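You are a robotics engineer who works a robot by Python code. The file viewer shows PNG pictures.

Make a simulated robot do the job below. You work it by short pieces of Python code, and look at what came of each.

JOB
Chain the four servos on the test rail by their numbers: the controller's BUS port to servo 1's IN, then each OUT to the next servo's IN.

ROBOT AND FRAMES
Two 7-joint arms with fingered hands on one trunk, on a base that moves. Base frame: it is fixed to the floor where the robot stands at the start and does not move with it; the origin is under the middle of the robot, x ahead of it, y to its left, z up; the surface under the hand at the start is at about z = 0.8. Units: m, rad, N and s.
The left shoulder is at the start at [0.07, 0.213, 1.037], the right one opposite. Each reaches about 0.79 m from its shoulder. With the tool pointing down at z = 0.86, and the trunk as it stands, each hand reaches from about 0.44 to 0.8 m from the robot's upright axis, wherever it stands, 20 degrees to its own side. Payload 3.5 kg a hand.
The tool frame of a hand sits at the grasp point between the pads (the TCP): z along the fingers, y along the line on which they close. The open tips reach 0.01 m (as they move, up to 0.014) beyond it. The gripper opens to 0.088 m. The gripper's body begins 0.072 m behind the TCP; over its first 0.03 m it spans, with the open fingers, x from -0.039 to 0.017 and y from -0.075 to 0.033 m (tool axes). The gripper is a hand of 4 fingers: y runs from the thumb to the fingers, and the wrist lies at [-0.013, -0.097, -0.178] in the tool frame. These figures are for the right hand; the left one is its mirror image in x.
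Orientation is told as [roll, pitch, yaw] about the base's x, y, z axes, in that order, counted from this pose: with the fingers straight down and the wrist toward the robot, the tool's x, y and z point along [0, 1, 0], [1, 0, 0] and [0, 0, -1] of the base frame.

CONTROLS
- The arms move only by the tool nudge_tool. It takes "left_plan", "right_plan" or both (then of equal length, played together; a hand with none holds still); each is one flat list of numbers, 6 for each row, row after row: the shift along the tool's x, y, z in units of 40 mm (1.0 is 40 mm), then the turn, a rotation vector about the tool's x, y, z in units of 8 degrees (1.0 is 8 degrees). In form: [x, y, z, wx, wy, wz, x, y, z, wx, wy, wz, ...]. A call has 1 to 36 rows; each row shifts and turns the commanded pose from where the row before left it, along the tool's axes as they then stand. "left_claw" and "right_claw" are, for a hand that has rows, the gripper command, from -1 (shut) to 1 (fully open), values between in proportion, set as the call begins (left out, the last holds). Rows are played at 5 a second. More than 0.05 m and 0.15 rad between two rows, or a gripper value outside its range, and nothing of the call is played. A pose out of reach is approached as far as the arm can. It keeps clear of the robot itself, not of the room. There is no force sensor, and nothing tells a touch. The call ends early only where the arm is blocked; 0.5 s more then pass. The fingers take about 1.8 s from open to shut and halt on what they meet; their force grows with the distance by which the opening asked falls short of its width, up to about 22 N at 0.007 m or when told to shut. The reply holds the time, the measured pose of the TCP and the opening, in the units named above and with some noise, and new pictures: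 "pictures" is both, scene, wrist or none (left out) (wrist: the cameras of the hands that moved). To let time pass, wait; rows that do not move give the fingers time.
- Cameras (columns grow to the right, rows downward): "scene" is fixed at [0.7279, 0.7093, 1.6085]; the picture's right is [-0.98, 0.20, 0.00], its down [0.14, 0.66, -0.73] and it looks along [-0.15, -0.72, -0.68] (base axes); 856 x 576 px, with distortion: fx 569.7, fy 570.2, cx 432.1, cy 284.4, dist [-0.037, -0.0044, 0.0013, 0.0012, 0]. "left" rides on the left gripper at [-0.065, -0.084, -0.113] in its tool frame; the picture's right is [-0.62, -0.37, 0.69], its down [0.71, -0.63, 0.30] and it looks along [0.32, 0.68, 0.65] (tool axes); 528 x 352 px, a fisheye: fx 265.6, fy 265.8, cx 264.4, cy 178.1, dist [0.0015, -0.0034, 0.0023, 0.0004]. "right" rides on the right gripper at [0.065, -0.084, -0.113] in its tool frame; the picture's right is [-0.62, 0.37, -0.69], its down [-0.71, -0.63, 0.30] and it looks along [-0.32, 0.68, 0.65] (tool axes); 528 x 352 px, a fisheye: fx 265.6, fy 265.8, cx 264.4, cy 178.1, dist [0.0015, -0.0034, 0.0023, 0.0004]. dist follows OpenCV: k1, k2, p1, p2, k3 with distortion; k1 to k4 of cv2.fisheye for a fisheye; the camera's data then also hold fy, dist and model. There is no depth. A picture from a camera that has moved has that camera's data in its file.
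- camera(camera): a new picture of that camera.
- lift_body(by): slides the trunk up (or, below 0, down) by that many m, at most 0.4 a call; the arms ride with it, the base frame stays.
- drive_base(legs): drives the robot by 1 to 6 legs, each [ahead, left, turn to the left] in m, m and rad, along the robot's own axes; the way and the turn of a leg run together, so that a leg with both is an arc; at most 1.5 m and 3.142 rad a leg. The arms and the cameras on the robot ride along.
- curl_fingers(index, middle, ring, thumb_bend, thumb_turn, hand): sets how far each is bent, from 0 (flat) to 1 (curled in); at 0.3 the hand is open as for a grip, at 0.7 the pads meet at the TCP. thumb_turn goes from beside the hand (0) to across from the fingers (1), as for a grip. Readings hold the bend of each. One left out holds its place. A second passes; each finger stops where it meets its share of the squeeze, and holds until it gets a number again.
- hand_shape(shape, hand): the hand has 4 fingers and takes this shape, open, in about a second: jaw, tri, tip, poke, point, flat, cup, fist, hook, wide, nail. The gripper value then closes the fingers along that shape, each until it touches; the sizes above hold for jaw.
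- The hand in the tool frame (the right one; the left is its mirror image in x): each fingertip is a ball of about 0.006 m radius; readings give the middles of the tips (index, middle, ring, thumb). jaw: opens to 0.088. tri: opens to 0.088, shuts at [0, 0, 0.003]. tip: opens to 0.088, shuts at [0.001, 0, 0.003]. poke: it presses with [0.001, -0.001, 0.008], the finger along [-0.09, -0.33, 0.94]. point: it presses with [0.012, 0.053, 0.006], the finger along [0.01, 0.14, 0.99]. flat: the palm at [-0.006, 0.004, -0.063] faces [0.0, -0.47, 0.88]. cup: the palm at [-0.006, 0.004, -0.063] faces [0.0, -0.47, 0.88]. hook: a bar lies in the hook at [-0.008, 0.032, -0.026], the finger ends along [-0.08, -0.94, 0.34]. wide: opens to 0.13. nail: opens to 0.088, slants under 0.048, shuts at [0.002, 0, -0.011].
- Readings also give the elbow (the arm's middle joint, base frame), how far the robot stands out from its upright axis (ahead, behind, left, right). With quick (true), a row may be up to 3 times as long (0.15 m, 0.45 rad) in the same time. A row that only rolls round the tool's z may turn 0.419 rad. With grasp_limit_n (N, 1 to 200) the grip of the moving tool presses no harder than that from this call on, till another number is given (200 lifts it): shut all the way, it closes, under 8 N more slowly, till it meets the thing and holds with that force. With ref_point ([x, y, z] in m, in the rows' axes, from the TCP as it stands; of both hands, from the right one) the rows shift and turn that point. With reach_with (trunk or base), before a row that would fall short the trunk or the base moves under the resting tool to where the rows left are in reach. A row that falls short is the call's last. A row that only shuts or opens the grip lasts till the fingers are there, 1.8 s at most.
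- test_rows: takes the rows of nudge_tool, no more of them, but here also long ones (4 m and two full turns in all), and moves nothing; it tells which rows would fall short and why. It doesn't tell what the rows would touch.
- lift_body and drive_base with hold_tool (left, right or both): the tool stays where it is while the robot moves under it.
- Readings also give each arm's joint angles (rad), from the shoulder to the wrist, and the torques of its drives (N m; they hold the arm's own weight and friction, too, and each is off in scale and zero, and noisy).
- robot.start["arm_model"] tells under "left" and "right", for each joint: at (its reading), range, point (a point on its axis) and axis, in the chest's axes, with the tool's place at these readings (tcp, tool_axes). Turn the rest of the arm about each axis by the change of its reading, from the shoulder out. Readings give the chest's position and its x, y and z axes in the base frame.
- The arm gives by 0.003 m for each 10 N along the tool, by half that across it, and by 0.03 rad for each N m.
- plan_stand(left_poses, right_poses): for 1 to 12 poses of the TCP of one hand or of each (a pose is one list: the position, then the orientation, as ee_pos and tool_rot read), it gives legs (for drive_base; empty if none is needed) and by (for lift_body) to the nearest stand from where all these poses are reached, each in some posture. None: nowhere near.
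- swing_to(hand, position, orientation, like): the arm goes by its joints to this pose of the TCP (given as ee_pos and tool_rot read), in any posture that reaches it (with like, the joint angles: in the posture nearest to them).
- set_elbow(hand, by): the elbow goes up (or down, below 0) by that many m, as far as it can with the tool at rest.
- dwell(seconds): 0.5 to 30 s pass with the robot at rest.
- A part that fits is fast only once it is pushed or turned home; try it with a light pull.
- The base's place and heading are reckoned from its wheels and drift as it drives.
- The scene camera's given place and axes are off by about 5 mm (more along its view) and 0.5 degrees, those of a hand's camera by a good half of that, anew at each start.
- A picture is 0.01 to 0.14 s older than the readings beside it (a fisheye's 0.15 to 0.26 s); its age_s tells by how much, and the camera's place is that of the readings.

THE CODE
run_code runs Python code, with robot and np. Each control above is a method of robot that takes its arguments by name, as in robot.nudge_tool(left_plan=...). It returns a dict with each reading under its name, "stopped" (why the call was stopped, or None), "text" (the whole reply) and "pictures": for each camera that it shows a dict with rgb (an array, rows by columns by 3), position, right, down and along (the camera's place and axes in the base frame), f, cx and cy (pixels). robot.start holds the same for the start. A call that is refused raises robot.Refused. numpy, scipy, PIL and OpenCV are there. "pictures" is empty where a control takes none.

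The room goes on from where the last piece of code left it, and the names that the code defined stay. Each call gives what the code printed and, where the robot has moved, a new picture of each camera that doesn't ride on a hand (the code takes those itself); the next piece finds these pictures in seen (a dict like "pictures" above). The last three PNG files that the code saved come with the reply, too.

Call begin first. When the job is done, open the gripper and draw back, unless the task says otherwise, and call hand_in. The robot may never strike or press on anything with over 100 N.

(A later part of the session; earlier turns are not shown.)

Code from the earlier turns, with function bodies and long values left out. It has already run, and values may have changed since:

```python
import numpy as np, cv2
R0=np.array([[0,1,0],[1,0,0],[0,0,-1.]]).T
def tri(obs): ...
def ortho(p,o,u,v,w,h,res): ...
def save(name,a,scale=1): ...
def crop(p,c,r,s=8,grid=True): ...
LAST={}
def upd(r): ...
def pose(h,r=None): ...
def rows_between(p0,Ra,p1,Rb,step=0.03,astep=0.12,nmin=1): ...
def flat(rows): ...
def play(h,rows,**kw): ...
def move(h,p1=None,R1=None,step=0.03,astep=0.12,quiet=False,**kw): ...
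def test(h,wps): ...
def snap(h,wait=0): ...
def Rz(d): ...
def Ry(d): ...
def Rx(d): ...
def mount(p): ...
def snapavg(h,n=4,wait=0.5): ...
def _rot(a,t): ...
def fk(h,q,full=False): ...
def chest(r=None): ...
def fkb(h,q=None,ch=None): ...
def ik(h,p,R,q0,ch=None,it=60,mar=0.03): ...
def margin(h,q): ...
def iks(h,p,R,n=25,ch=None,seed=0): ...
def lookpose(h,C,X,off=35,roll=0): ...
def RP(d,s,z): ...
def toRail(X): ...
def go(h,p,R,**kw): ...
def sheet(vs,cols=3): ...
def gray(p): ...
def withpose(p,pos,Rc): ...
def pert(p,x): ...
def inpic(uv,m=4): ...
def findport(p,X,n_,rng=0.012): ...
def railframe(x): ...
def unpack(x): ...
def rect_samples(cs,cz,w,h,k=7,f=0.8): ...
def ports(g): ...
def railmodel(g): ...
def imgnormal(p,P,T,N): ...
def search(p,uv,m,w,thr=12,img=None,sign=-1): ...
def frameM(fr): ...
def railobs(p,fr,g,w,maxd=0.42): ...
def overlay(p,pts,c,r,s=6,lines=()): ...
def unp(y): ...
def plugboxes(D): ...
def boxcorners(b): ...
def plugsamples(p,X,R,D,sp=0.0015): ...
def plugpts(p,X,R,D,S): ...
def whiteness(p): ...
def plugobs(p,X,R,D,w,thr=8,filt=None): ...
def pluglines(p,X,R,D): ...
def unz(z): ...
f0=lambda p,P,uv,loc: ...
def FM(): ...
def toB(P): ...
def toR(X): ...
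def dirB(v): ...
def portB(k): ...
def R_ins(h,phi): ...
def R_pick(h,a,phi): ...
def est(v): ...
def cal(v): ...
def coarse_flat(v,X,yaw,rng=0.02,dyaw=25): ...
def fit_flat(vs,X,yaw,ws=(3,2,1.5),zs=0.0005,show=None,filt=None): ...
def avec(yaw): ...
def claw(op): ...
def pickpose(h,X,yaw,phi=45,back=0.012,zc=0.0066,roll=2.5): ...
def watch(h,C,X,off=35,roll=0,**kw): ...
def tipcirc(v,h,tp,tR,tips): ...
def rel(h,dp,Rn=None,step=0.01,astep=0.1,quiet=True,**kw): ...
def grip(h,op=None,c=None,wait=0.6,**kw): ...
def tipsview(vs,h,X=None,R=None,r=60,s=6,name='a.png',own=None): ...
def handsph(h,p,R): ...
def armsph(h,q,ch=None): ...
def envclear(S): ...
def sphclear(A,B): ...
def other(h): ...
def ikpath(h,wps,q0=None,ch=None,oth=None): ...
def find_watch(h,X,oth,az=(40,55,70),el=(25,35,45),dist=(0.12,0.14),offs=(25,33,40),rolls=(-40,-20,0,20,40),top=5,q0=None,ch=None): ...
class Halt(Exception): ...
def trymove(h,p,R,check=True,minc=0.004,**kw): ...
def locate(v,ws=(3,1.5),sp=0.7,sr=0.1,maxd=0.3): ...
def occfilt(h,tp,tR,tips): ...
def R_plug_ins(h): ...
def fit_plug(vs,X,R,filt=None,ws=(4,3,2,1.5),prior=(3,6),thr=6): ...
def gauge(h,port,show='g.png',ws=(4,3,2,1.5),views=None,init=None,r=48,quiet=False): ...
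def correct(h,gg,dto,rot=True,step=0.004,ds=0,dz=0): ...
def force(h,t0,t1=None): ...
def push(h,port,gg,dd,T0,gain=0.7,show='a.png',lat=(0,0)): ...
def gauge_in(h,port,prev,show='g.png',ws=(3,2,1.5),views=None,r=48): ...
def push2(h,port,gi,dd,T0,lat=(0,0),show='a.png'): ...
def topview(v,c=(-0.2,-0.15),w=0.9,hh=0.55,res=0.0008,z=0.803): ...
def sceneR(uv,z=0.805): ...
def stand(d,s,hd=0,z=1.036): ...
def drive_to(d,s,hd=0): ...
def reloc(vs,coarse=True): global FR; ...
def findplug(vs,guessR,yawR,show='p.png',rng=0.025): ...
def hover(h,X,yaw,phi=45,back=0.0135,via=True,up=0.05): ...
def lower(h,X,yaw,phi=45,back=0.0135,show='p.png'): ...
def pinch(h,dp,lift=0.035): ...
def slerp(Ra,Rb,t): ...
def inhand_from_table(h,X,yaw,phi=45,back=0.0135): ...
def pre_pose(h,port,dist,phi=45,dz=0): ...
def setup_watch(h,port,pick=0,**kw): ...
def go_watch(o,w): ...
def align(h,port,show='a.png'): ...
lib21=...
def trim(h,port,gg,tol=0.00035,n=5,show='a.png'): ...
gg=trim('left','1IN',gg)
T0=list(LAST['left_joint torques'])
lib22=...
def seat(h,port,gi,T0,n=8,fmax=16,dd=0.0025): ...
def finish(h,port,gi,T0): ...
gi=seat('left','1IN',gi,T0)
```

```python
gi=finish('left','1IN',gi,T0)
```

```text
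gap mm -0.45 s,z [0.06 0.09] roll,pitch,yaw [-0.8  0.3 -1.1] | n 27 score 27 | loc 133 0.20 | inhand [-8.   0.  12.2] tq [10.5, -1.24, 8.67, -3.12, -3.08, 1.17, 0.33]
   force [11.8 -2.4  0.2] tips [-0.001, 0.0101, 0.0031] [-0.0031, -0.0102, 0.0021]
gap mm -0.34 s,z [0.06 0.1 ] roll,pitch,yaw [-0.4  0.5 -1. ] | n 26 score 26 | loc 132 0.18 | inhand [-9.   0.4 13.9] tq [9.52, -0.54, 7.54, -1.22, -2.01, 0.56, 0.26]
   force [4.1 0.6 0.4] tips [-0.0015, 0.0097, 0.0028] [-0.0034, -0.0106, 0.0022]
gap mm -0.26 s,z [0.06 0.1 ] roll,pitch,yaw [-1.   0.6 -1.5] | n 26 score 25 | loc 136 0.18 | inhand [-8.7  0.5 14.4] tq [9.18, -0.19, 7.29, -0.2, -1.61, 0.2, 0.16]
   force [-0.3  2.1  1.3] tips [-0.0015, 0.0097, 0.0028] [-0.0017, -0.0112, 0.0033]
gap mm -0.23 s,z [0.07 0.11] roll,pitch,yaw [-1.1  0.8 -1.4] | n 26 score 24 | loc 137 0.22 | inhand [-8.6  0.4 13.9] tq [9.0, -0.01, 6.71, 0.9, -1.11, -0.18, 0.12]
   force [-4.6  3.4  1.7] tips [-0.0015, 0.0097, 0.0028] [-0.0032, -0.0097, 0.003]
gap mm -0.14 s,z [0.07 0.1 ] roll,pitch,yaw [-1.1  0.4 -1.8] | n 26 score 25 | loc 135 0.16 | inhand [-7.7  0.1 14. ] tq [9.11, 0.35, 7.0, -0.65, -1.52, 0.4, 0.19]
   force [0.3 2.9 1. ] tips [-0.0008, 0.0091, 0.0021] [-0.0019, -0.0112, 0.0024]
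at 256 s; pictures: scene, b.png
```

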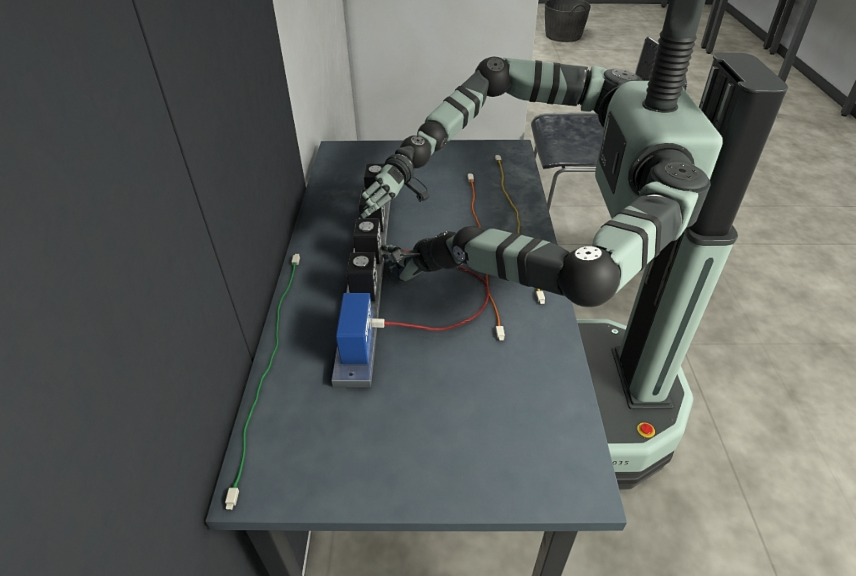

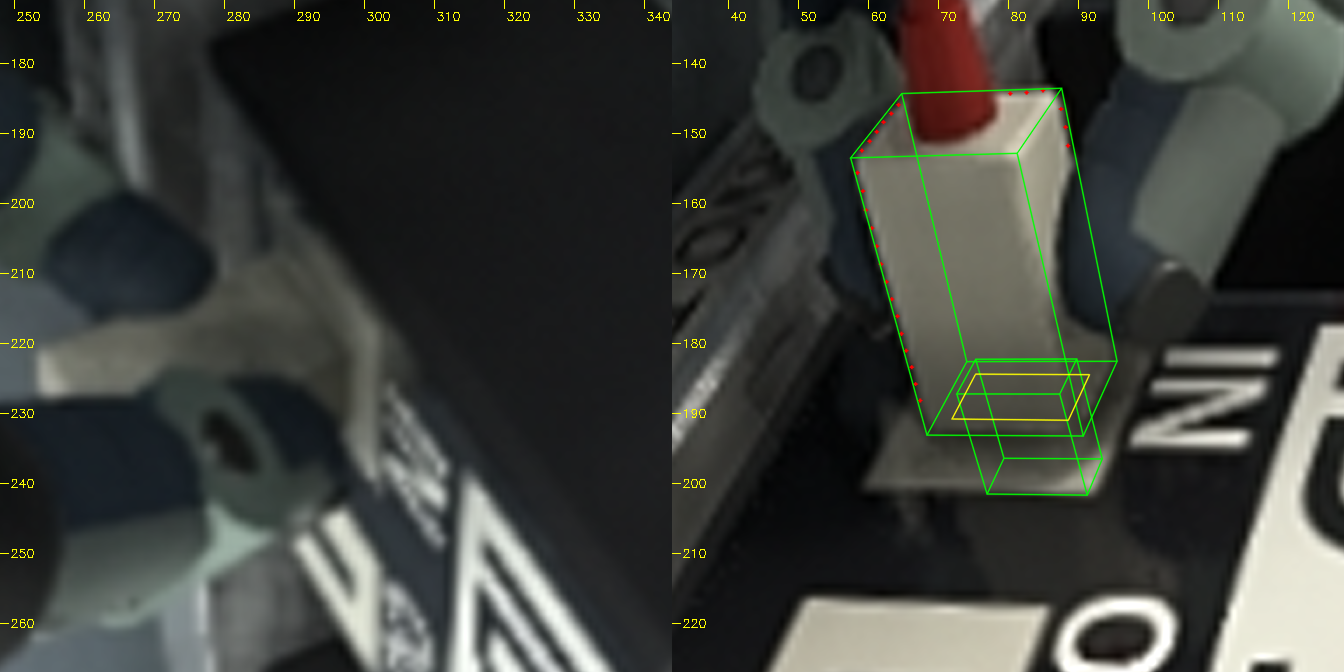

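```python
lib23=r'''
def release(h,port,gi,op=0.026):
    sg=1 if h=='left' else -1
    grip(h,op)
    rel(h,dirB([-0.008,0.02*sg,0.0]),step=0.006)
    rel(h,dirB([-0.004,0.008*sg,0.03]),step=0.01)
    gi=gauge_in(h,port,gi,show='a.png'); a,c=gi['views']; save('b.png',np.hstack([a['rgb'],c['rgb']]),1.5)
    return gi
def clear(h):
    sg=1 if h=='left' else -1
    rel(other(h),dirB([-0.05,-0.06*sg,0.08]),step=0.03)
    rel(h,dirB([-0.02,0.02*sg,0.09]),step=0.02)
'''
open('lib23.py','w').write(lib23); exec(lib23)
gi=release('left','1IN',gi)
clear('left')
trymove('left',toB([-0.2,0.1,1.03]),Rz(-12)@R0)
trymove('right',toB([-0.2,-0.3,1.03]),Rz(10)@R0)
a=snapavg('right');c=snapavg('left')
save('c.png',np.hstack([c['rgb'],a['rgb']]),1.7)
```

```text
gap mm -0.08 s,z [0.07 0.14] roll,pitch,yaw [-0.5  0.6 -1.5] | n 36 score 33 | loc 165 0.20 | inhand [ 3.4 28.3 43.3] tq [8.27, -2.22, 7.03, 0.42, -1.49, -0.04, 0.08]
left at [0.5143 0.0056 1.0307] err mm [ 5.6 -0.2  0.7] deg [-0.1 -0.   0. ] open 0.0261 t 268.8
right at [ 0.4229 -0.3875  1.0276] err mm [-2.8 -2.  -2.4] deg [0.5 0.1 0.3] open 0.0053 t 271.8
at 273 s; pictures: scene, a.png, b.png, c.png
```

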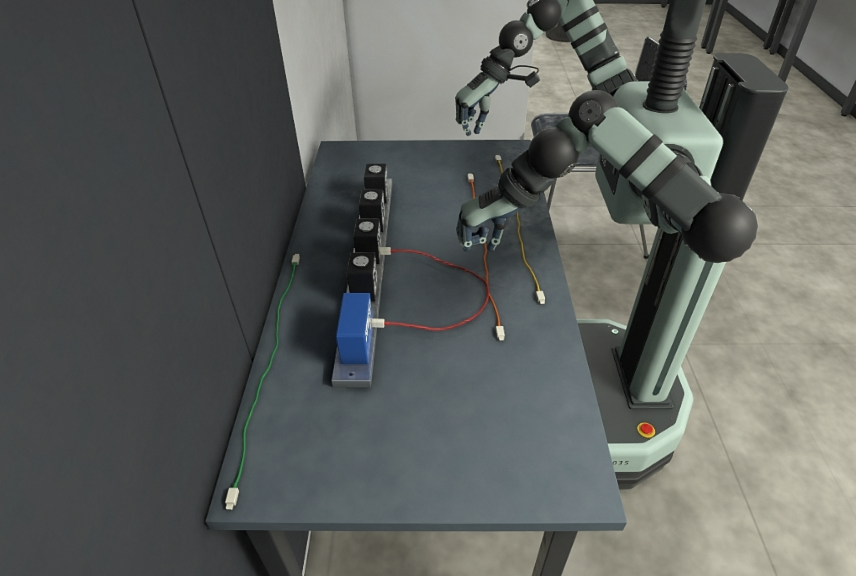

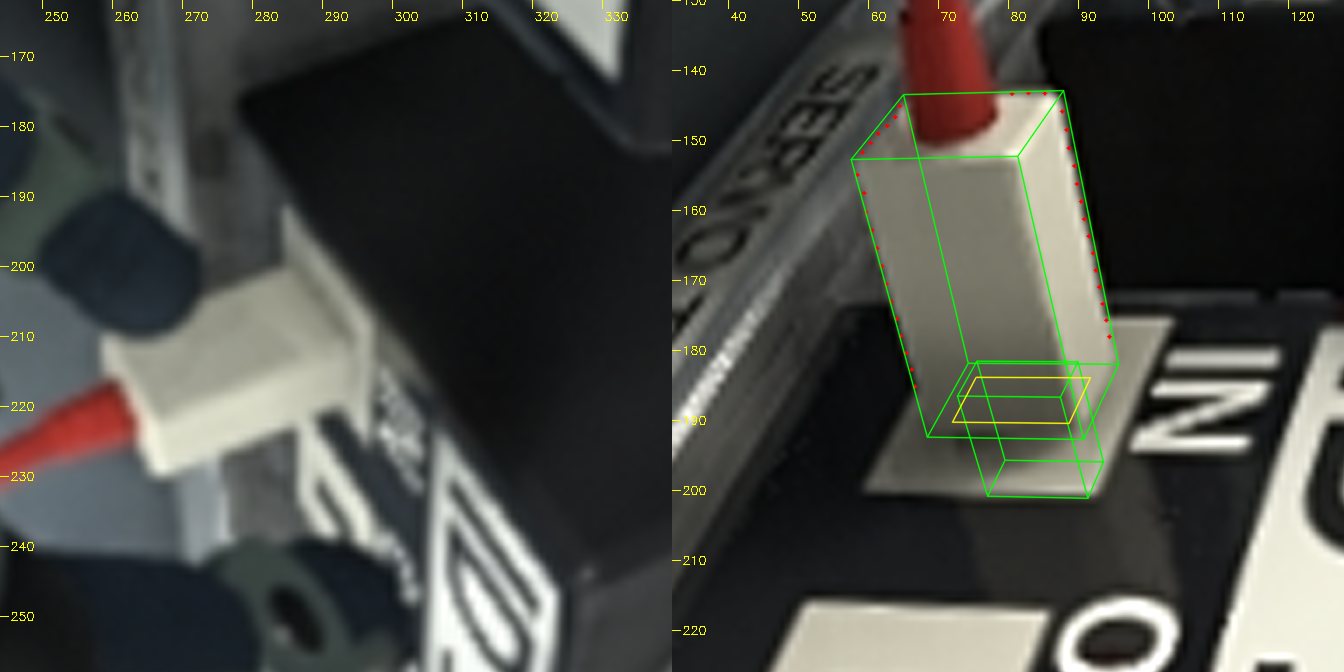

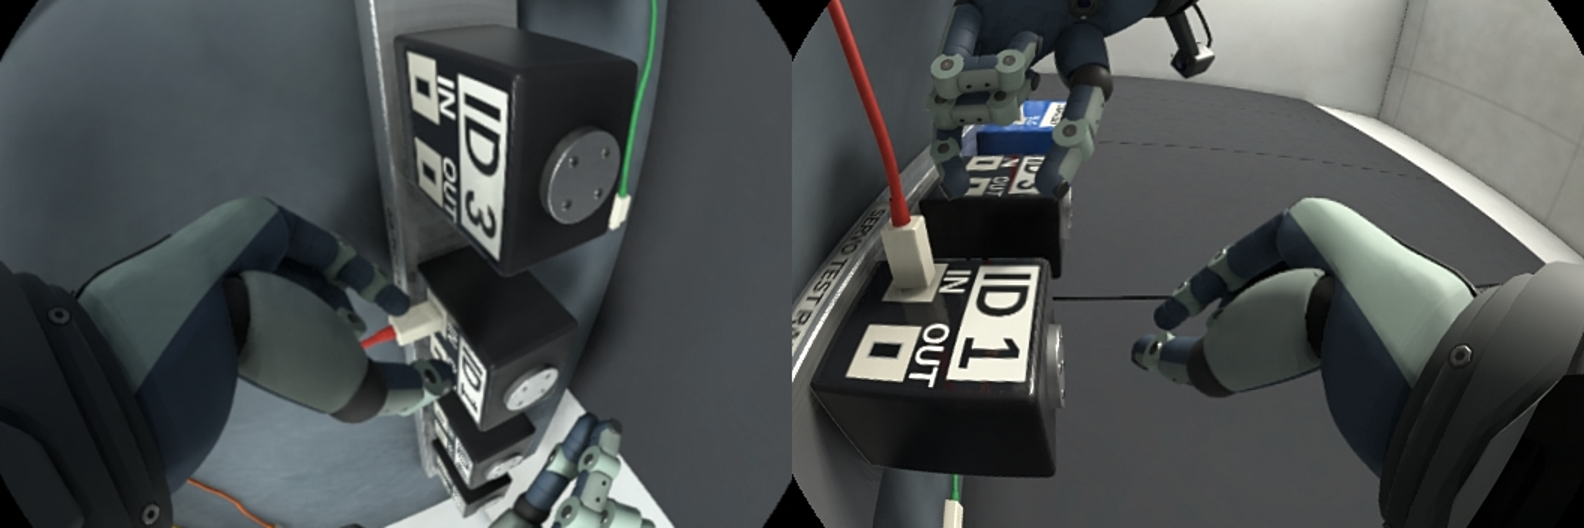

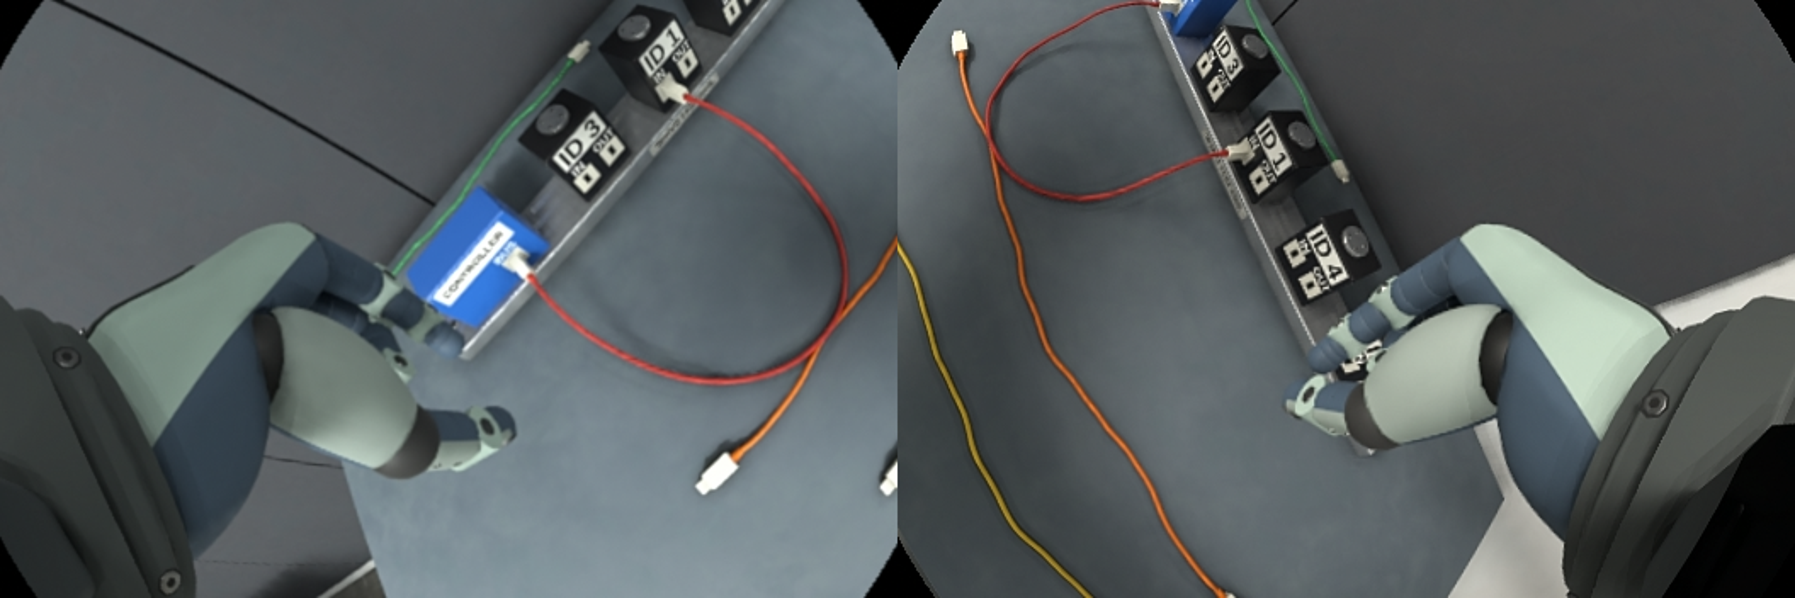

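```python
Xo,yo=findplug([c],(-0.245,0.095),93,show='a.png')
for st in [(-0.66,-0.05),(-0.68,-0.1),(-0.68,0.0),(-0.64,-0.1)]:
    ch=stand(*st); print(st)
    p,R=pickpose('right',Xo,yo)
    for nm,pp,RR in [('pick',p,R),('ins',portB('1OUT')-dirB([.014,0,0]),R_ins('right',45))]:
        o=iks('right',pp,RR,10,ch); print('  ',nm,[(round(x[0],2),x[1].round(2),toR(x[2]).round(2)) for x in o[:1]])
    oth=armsph('right',o[0][1],ch)
    find_watch('left',[-0.012,-0.149,0.846],oth,top=2,q0=[1.7,0.21,1.08,1.22,-0.34,-0.07,-2.06],ch=ch)
```

```text
match 0.88
plug [0.4633 0.0134 0.8048] rail [-0.246   0.098   0.8048] yaw 80.8 rel 92.8 n 62 res px 0.12
(-0.66, -0.05)
   pick [(np.float64(0.45), array([ 1.  ,  0.32,  1.89,  2.06,  0.81,  1.03, -0.42]), array([-0.34, -0.33,  0.89]))]
   ins [(np.float64(0.93), array([ 1.76,  0.71,  1.05,  1.58,  0.25, -0.02,  1.73]), array([-0.35, -0.43,  1.07]))]
(70, 25, 0.14, 40, 0) [ 0.022 -0.16   0.938] [ 1.51  0.01  1.21  0.5  -0.42 -0.82 -1.99] 0.02 0.054
(70, 35, 0.14, 40, 20) [-0.004 -0.188  0.936] [ 1.64 -0.06  1.04  0.52 -0.35 -0.9  -2.18] 0.019 0.034
(-0.68, -0.1)
   pick [(np.float64(0.49), array([ 0.79,  0.11,  2.08,  1.86,  0.69,  1.1 , -0.83]), array([-0.39, -0.32,  0.84]))]
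   ins [(np.float64(0.95), array([1.71, 0.55, 1.11, 1.46, 0.28, 0.  , 1.78]), array([-0.35, -0.44,  1.06]))]
(55, 25, 0.14, 40, 0) [ 0.024 -0.151  0.938] [ 1.64  0.26  1.09  0.94 -0.39 -0.38 -2.01] 0.02 0.056
(55, 35, 0.14, 40, 20) [ 0.006 -0.185  0.936] [ 1.76  0.14  0.96  0.88 -0.28 -0.53 -2.16] 0.019 0.04
(-0.68, 0.0)
   pick [(np.float64(0.39), array([ 1.13,  0.52,  1.77,  2.12,  0.69,  0.87, -0.4 ]), array([-0.37, -0.33,  0.93]))]
   ins [(np.float64(1.05), array([ 1.77,  0.75,  1.  ,  1.46,  0.21, -0.17,  1.68]), array([-0.38, -0.4 ,  1.07]))]
(55, 25, 0.14, 40, 0) [ 0.024 -0.151  0.938] [ 1.58 -0.03  1.13  0.66 -0.32 -0.36 -1.98] 0.02 0.056
(55, 25, 0.14, 40, 20) [-0.003 -0.172  0.942] [ 1.65 -0.04  1.02  0.76 -0.37 -0.38 -2.21] 0.025 0.039
(-0.64, -0.1)
   pick [(np.float64(0.42), array([1.68, 0.02, 1.24, 1.99, 0.68, 0.91, 0.34]), array([-0.28, -0.29,  1.06]))]
   ins [(np.float64(0.87), array([1.4 , 0.7 , 1.63, 1.65, 0.6 , 0.2 , 1.56]), array([-0.33, -0.48,  1.  ]))]
(70, 25, 0.14, 40, 0) [ 0.022 -0.16   0.938] [ 1.6   0.27  1.12  0.88 -0.48 -0.69 -2.  ] 0.02 0.054
(70, 35, 0.14, 40, 20) [-0.004 -0.188  0.936] [ 1.76  0.18  0.96  0.93 -0.4  -0.76 -2.2 ] 0.019 0.034
at 273 s; pictures: a.png
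```

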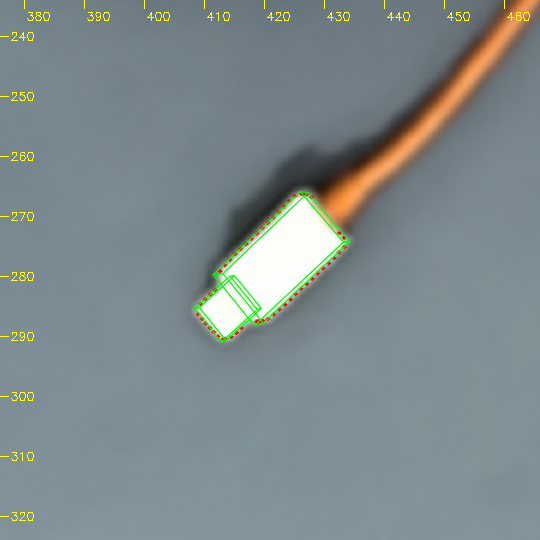

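```python
drive_to(-0.67,-0.06)
a=snapavg('right');c=snapavg('left')
reloc([a,c])
trymove('left',toB([-0.2,0.38,1.08]),Rz(-12)@R0)
Xo,yo=findplug([a],(-0.245,0.097),93,show='a.png')
hover('right',Xo,yo)
a=snapavg('right');save('b.png',a['rgb'],2); print(LAST['right_elbow'],LAST['right_joint angles'])
```

```text
stopped None robot [-0.6714 -0.0591  0.    ] 0.05894279710686945
coarse 3 1.03
rail [  0.6831  -0.1312   0.8459 -12.0072] change [-0.58  2.32  0.   -0.03] [0, 13] res 0.00 [[0.0, 0.0, 0.0], [-0.0, -0.0, -0.0]]
left at [0.5649 0.2804 1.0787] err mm [-1.6 -1.7 -1.3] deg [-0.2  0.  -0. ] open 0.0261 t 277.2
match 0.82
plug [0.4631 0.0115 0.8047] rail [-0.2448  0.0938  0.8047] yaw 79.7 rel 91.7 n 54 res px 0.32
right at [ 0.4607 -0.0047  0.9398] err mm [-0.2 -0.4  1. ] deg [-0.2 -0.1  0.2] open 0.0218 t 279.3
right at [ 0.4624 -0.0016  0.8569] err mm [ 1.5  2.7 -1.9] deg [-0.1  0.   0.2] open 0.0218 t 280.4
[0.3093, -0.3502, 1.1353] [1.953, 0.145, 1.152, 2.086, 0.592, 0.714, 0.429]
at 281 s; pictures: scene, a.png, b.png
```

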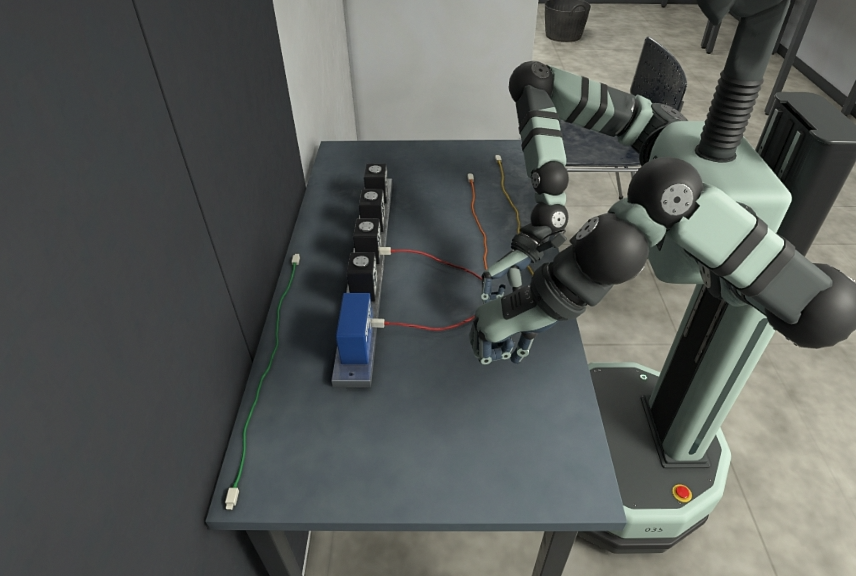

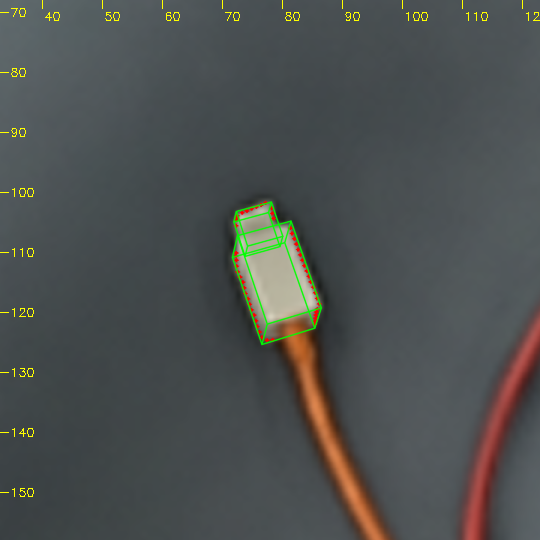

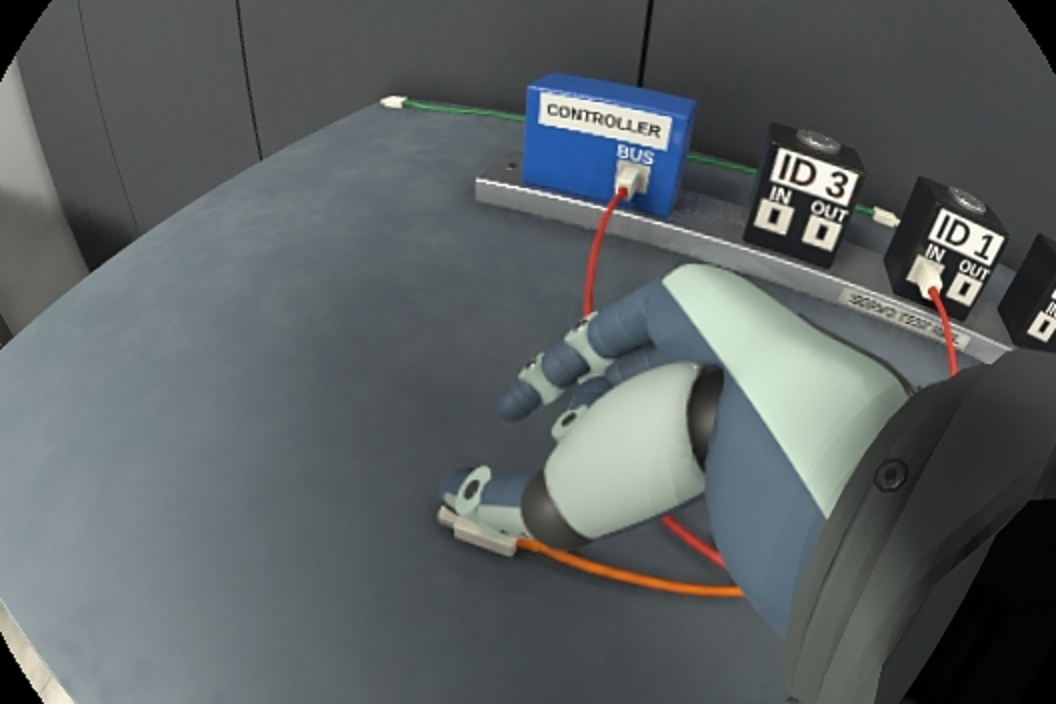

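```python
lib24=r'''
PLUGGED=globals().get('PLUGGED',set())
def railobs(p,fr,g,w,maxd=0.42):
    o,M=frameM(fr); P0,T,N,I=railmodel(g); P=P0@M.T+o
    uv,m=imgnormal(p,P,T@M.T,N@M.T); e,ok,b=search(p,uv,m,w)
    v=P-p['position']; Dd=np.linalg.norm(v,axis=1); cosi=(v@M[:,0])/Dd
    ok&=(Dd<maxd)&(cosi>0.2)
    hole=np.char.endswith(I,'h'); ok&=~hole|(cosi/Dd>3.0)
    c=(p['position']-o)@M; s=ports(g)
    for k in PLUGGED:
        for d in np.linspace(0,-0.026,8):
            t=d/c[0]; Q=P0+(c-P0)*t
            ok&=~((np.abs(Q[:,1]-s[k])<0.0068)&(np.abs(Q[:,2])<0.0088))
    idx=np.where(ok)[0]; return idx,e[idx],m[idx]
'''
open('lib24.py','w').write(lib24); exec(lib24)
PLUGGED|={'BUS','1IN'}
reloc([a],coarse=False)
dp,X2,y2=lower('right',Xo,yo,show='a.png')
a=pinch('right',dp,lift=0.02)
inhand_from_table('right',X2,y2)
```

```text
rail [  0.6828  -0.131    0.8459 -11.9438] change [-0.22  0.24  0.    0.06] [229] res 0.12 [[0.1, -1.1, -1.1]]
plug [0.4615 0.0136 0.8048] rail [-0.2464  0.0956  0.8048] yaw 81.1 rel 93.0 n 39 res px 0.16
to go [  0.9   1.5 -15.1]
down [-0.2428  0.0793  0.8099] force [ 1.   2.2 -5.7]
open 0.0075 [0.002, 0.0084, 0.0035] [0.0012, -0.012, 0.0015]
open 0.0075 [0.0005, 0.0082, 0.0037] [0.0007, -0.0133, 0.0022]
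at 290 s; pictures: scene, a.png, q.png
```

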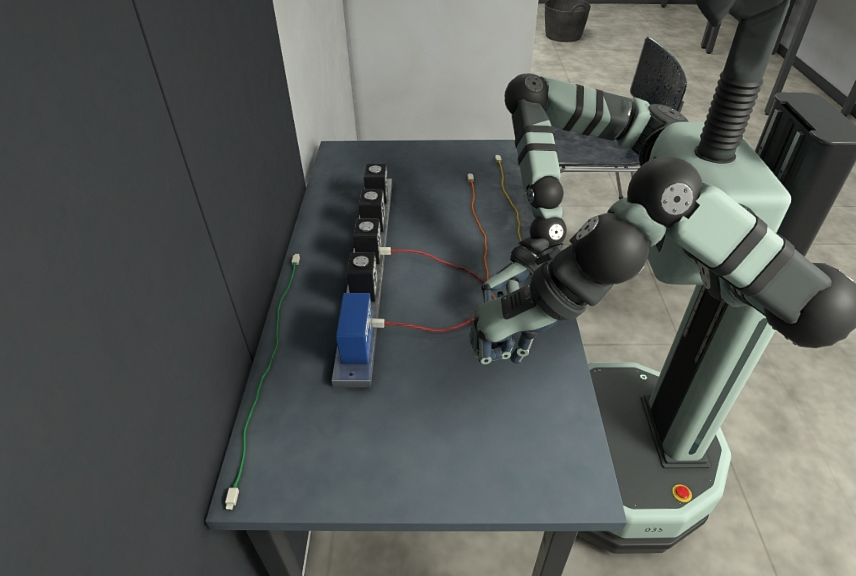

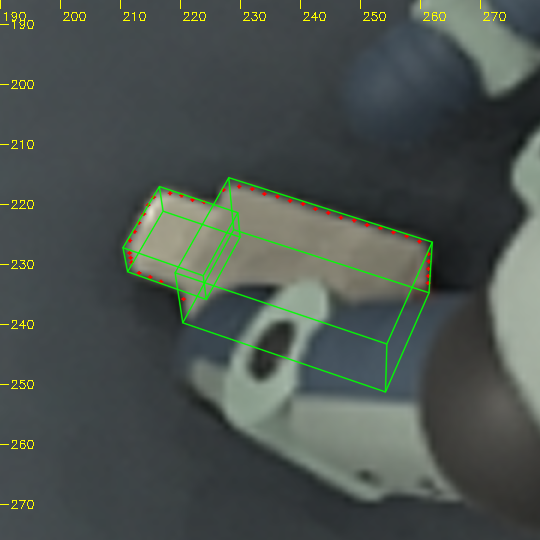

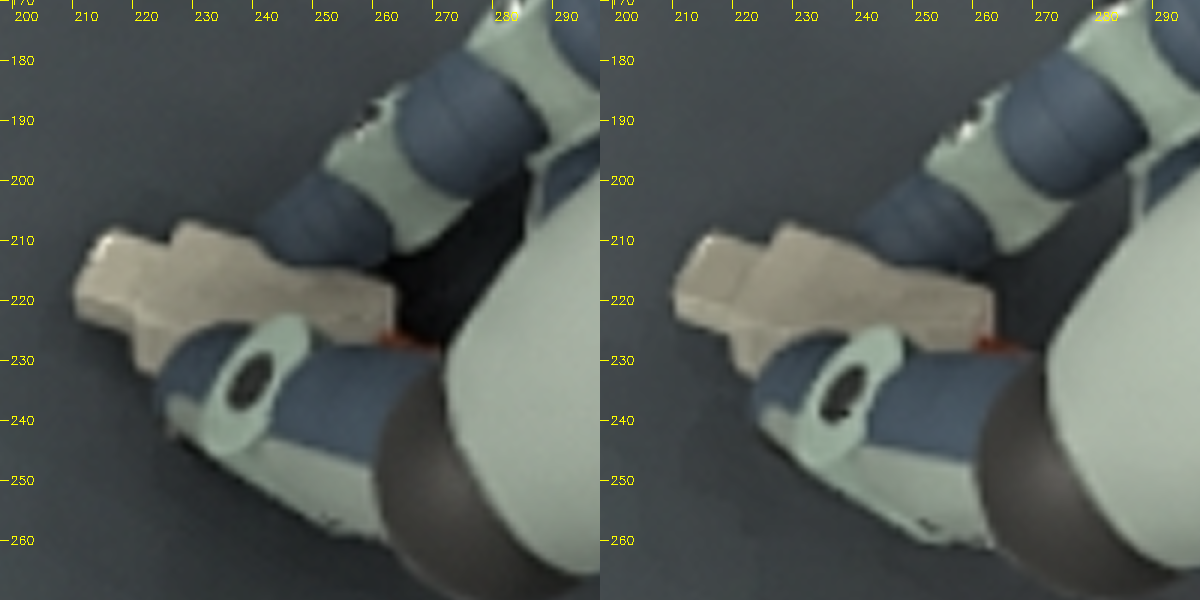

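```python
Rp=pose('right')[1]; p,Ri=pre_pose('right','1OUT',0.04)
trymove('right',toB([-0.285,0.075,0.835]),Rz(8)@Rp,step=0.01)
trymove('right',toB([-0.27,0.02,0.90]),slerp(Rp,Ri,0.2),step=0.015,astep=0.08)
a=snapavg('right',2);save('b.png',a['rgb'],1.5)
trymove('right',toB([-0.17,-0.13,0.905]),slerp(Rp,Ri,0.85),step=0.015,astep=0.08)
trymove('right',p+dirB([-0.015,-0.005,0.03]),Ri,step=0.015,astep=0.08)
a=snapavg('right');save('a.png',a['rgb'],2)
ow=setup_watch('right','1OUT',top=8)
```

```text
right at [0.4189 0.0002 0.8354] err mm [-0.6 -1.2  0.4] deg [-0.3  0.2 -0. ] open 0.0065 t 291.8
right at [ 0.422  -0.0552  0.8991] err mm [-0.8  0.3 -0.9] deg [ 0.2  0.  -0.1] open 0.0065 t 294.0
right at [ 0.4912 -0.2222  0.9042] err mm [ 1.6  0.8 -0.8] deg [ 0.1  0.1 -0.2] open 0.0071 t 298.7
right at [ 0.5781 -0.2714  0.879 ] err mm [-2.6 -0.5  4. ] deg [-0.1 -0.2  0.3] open 0.0071 t 300.8
(70, 35, 0.14, 40, 20) [-0.004 -0.188  0.936] [ 1.63 -0.04  1.08  0.51 -0.3  -0.94 -2.23] 0.019 0.035
(70, 25, 0.14, 40, 20) [-0.009 -0.173  0.942] [ 1.59  0.09  1.08  0.68 -0.52 -0.82 -2.21] 0.026 0.037
(55, 25, 0.14, 40, 0) [ 0.024 -0.151  0.938] [ 1.68  0.2   1.01  1.   -0.43 -0.26 -1.96] 0.02 0.058
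(55, 35, 0.14, 40, 20) [ 0.006 -0.185  0.936] [ 1.77  0.09  1.    0.93 -0.21 -0.45 -2.19] 0.019 0.041
(55, 25, 0.14, 40, 20) [-0.003 -0.171  0.942] [ 1.74  0.2   0.98  1.08 -0.41 -0.32 -2.26] 0.025 0.041
(40, 25, 0.14, 40, 0) [ 0.023 -0.142  0.938] [ 1.78  0.23  0.95  1.26 -0.34  0.18 -1.94] 0.02 0.06
(40, 35, 0.14, 40, 20) [ 0.015 -0.179  0.936] [ 1.86  0.1   0.97  1.13 -0.09 -0.07 -2.1 ] 0.019 0.048
(40, 25, 0.14, 40, 20) [ 0.003 -0.168  0.942] [ 1.82  0.2   0.95  1.29 -0.3   0.1  -2.23] 0.025 0.044
at 301 s; pictures: scene, b.png, a.png
```

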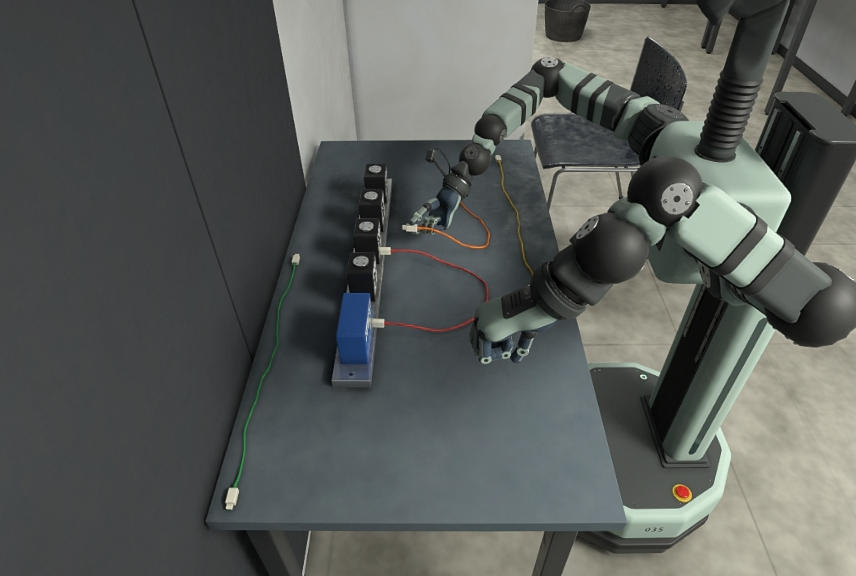

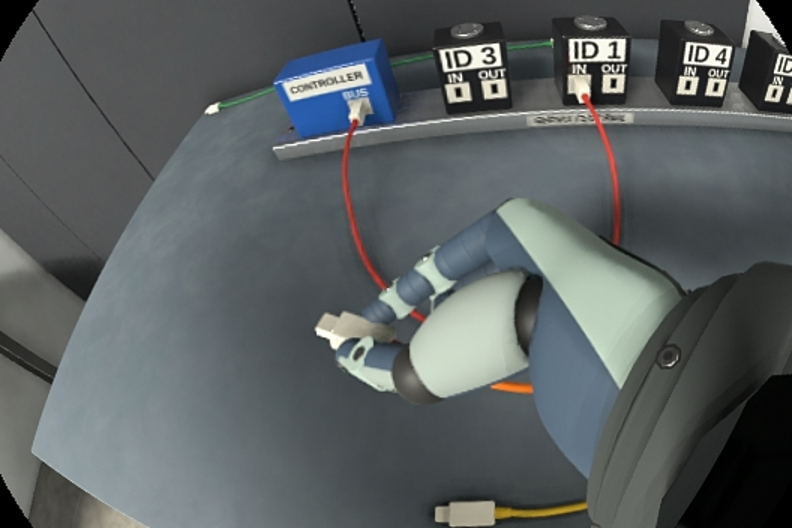

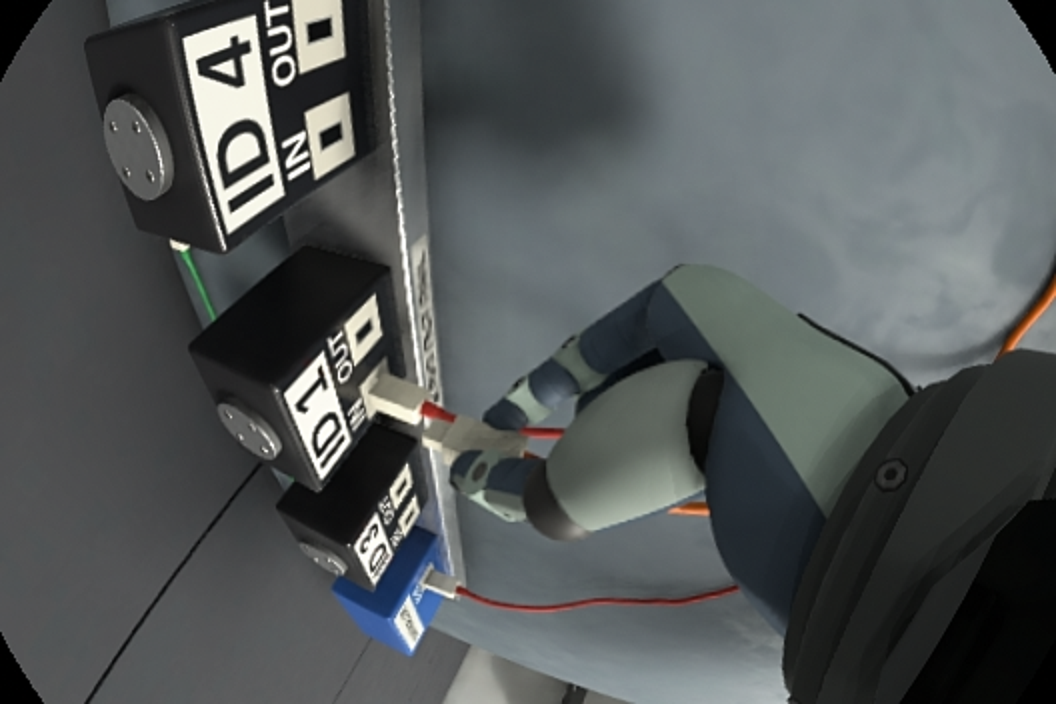

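```python
p,Ri=pre_pose('right','1OUT',0.032); trymove('right',p,Ri,step=0.01)
trymove('left',toB([-0.15,0.05,1.03]),slerp(pose('left')[1],ow[3][3],0.7),left_claw=-0.85)
go_watch('left',ow[3])
gg=gauge('right','1OUT',show='a.png',ws=(7,5,4,3,2,1.5))
a,c=gg['views'];save('b.png',np.hstack([a['rgb'],c['rgb']]),1.7)
```

```text
right at [ 0.6062 -0.27    0.8425] err mm [ 2.   0.7 -2.5] deg [-0.2 -0.2  0.2] open 0.0071 t 302.9
left at [ 0.5476 -0.0473  1.03  ] err mm [1.2 3.7 0. ] deg [ 0.4 -0.1  0.1] open 0.0062 t 306.3
left at [ 0.6374 -0.27    0.9854] err mm [-2.2 -0.3 -0.7] deg [-0.1 -0.2 -0.1] open 0.0062 t 309.2
left at [ 0.6526 -0.3131  0.9355] err mm [ 1.7 -0.1 -0.6] deg [ 0.2  0.2 -0.2] open 0.0062 t 310.8
tip d,s,z mm [-22.44   1.46  -0.45] front [-30.12   1.53  -0.91] roll,pitch,yaw [ 2.9 -3.5 -0.4] | n [25, 47] res 0.23 | loc 255 0.12 199 0.14 | inhand [ 7.6 -1.4 15.8] tq [13.91, -0.57, 7.07, -0.41, -1.15, 0.04, -0.1]
at 311 s; pictures: scene, a.png, b.png
```

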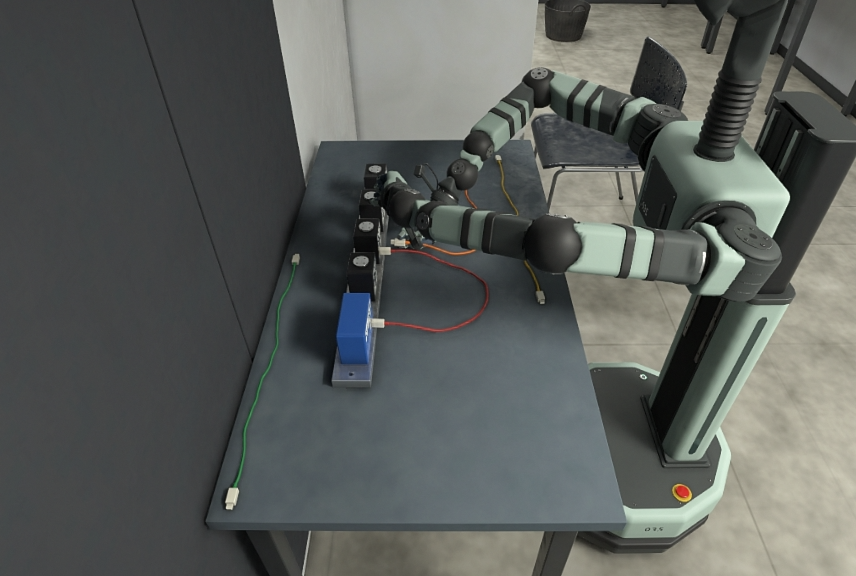

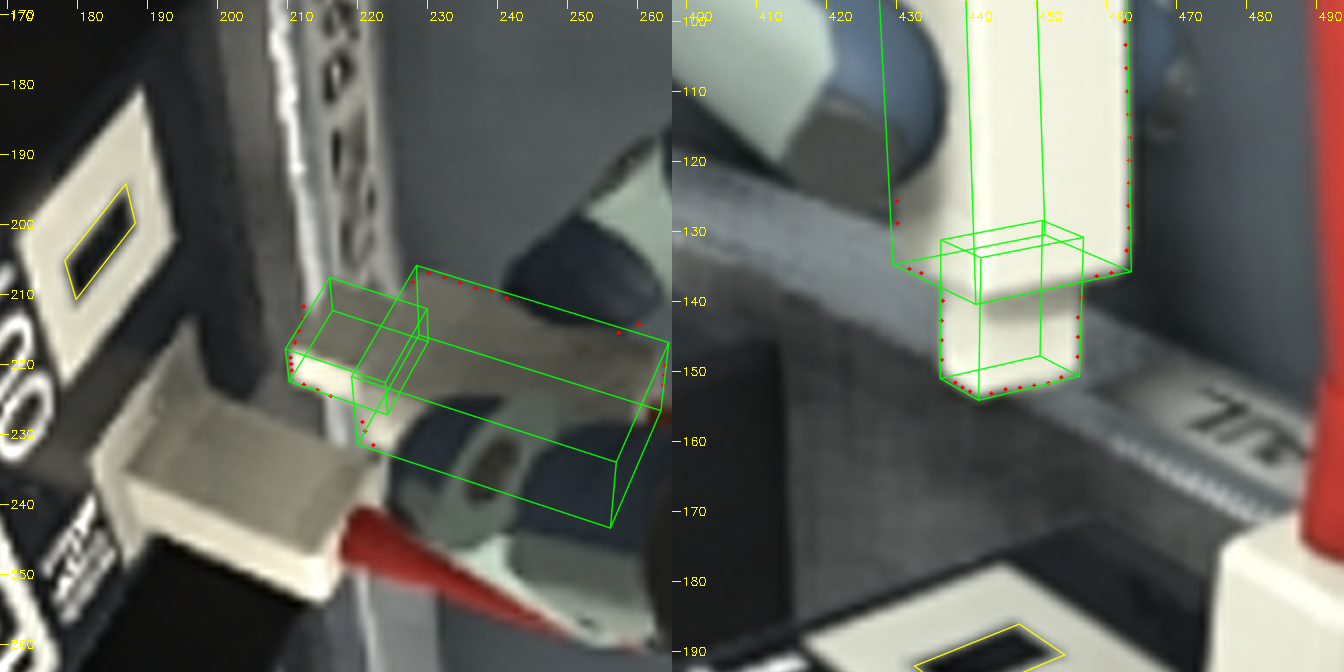

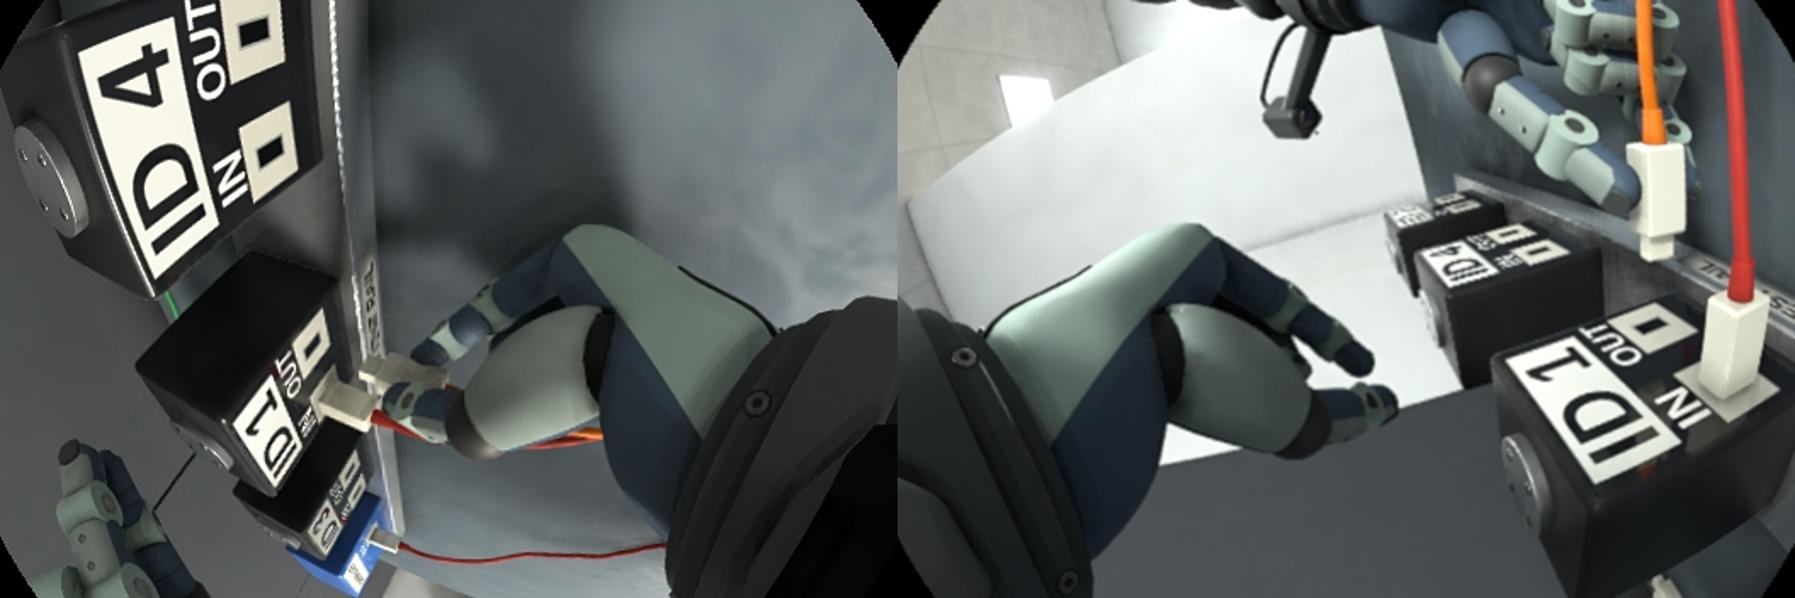

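```python
lib25=r'''
def approach(h,port,gg):
    correct(h,gg,-0.012); gg=gauge(h,port,show=None)
    correct(h,gg,-0.006,rot=np.abs(gg['rv']).max()>1.5); gg=gauge(h,port,show='p.png',ws=(2.5,2,1.5))
    rel(h,dirB([-0.0025-gg['tip'][0],-0.7*gg['tip'][1],-0.7*gg['tip'][2]]),step=0.002); gg=gauge(h,port,show='a.png',ws=(2,1.5,1.2))
    gg=trim(h,port,gg); T0=list(LAST[h+'_joint torques'])
    if np.abs(gg['tip'][1:]).max()>0.0005 or np.abs(gg['rv']).max()>2.5 or gg['res']>0.3: return gg,None,T0
    gi=dict(gg); gi['tip']=np.array([0.0005,0,0])
    gi=push2(h,port,gi,-gg['tip'][0]+0.003,T0,show='b.png')
    return gg,gi,T0
'''
open('lib25.py','w').write(lib25); exec(lib25)
gg,gi,T0=approach('right','1OUT',gg)
```

```text
tip d,s,z mm [-12.34   0.24   0.44] front [-20.02   0.42   0.97] roll,pitch,yaw [ 4.6  3.9 -1.5] | n [27, 49] res 0.27 | loc 258 0.15 199 0.13 | inhand [ 8.3 -0.8 15.4] tq [14.49, -0.51, 7.04, -0.78, -1.11, 0.06, -0.1]
tip d,s,z mm [-4.98  1.16  0.45] front [-12.66   1.    -0.06] roll,pitch,yaw [-6.  -3.9  1. ] | n [24, 45] res 0.23 | loc 258 0.18 196 0.14 | inhand [ 7.1 -1.9 15.1] tq [14.5, -1.12, 6.95, -0.93, -1.07, 0.09, -0.1]
tip d,s,z mm [-2.44  0.71 -0.5 ] front [-10.12   0.54  -0.99] roll,pitch,yaw [-6.5 -3.7  1.1] | n [30, 46] res 0.25 | loc 254 0.17 188 0.13 | inhand [ 7.2 -1.9 15.2] tq [14.85, -0.49, 6.98, -0.95, -1.06, 0.1, -0.08]
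tip d,s,z mm [-0.54 -1.24 -1.05] front [-8.2  -1.22 -1.87] roll,pitch,yaw [-6.8 -6.1 -0.5] | n [22, 36] res 0.17 | loc 255 0.18 186 0.14 | inhand [ 8.6 -1.8 14.9] tq [14.87, -0.58, 6.94, -1.17, -1.08, 0.12, -0.08]
tip d,s,z mm [-1.11  0.11  0.4 ] front [-8.76  0.08 -0.47] roll,pitch,yaw [-6.8 -6.5 -0.1] | n [25, 41] res 0.17 | loc 255 0.18 186 0.14 | inhand [ 8.8 -2.1 15.3] tq [14.42, -0.83, 6.85, -1.03, -1.03, 0.11, -0.1]
tip d,s,z mm [-1.73 -1.5   1.08] front [-9.39 -1.38  0.33] roll,pitch,yaw [-4.5 -5.5 -1.1] | n [30, 45] res 0.19 | loc 255 0.18 188 0.13 | inhand [ 9.6 -1.7 14.8] tq [14.67, -0.56, 6.95, -0.96, -1.08, 0.1, -0.09]
tip d,s,z mm [-2.24  1.32 -1.83] front [-9.94  1.38 -1.6 ] roll,pitch,yaw [ 2.2  1.7 -0.5] | n [25, 46] res 0.25 | loc 256 0.18 187 0.15 | inhand [ 8.6 -0.6 15. ] tq [14.76, -0.38, 6.95, -0.91, -1.07, 0.1, -0.1]
tip d,s,z mm [-1.43 -0.34  0.95] front [-9.12 -0.38  0.55] roll,pitch,yaw [-3.2 -3.   0.2] | n [25, 44] res 0.26 | loc 255 0.16 184 0.14 | inhand [ 8.5 -1.6 14.9] tq [14.54, -0.99, 6.93, -0.95, -1.07, 0.09, -0.09]
at 323 s; pictures: scene, p.png, a.png
```

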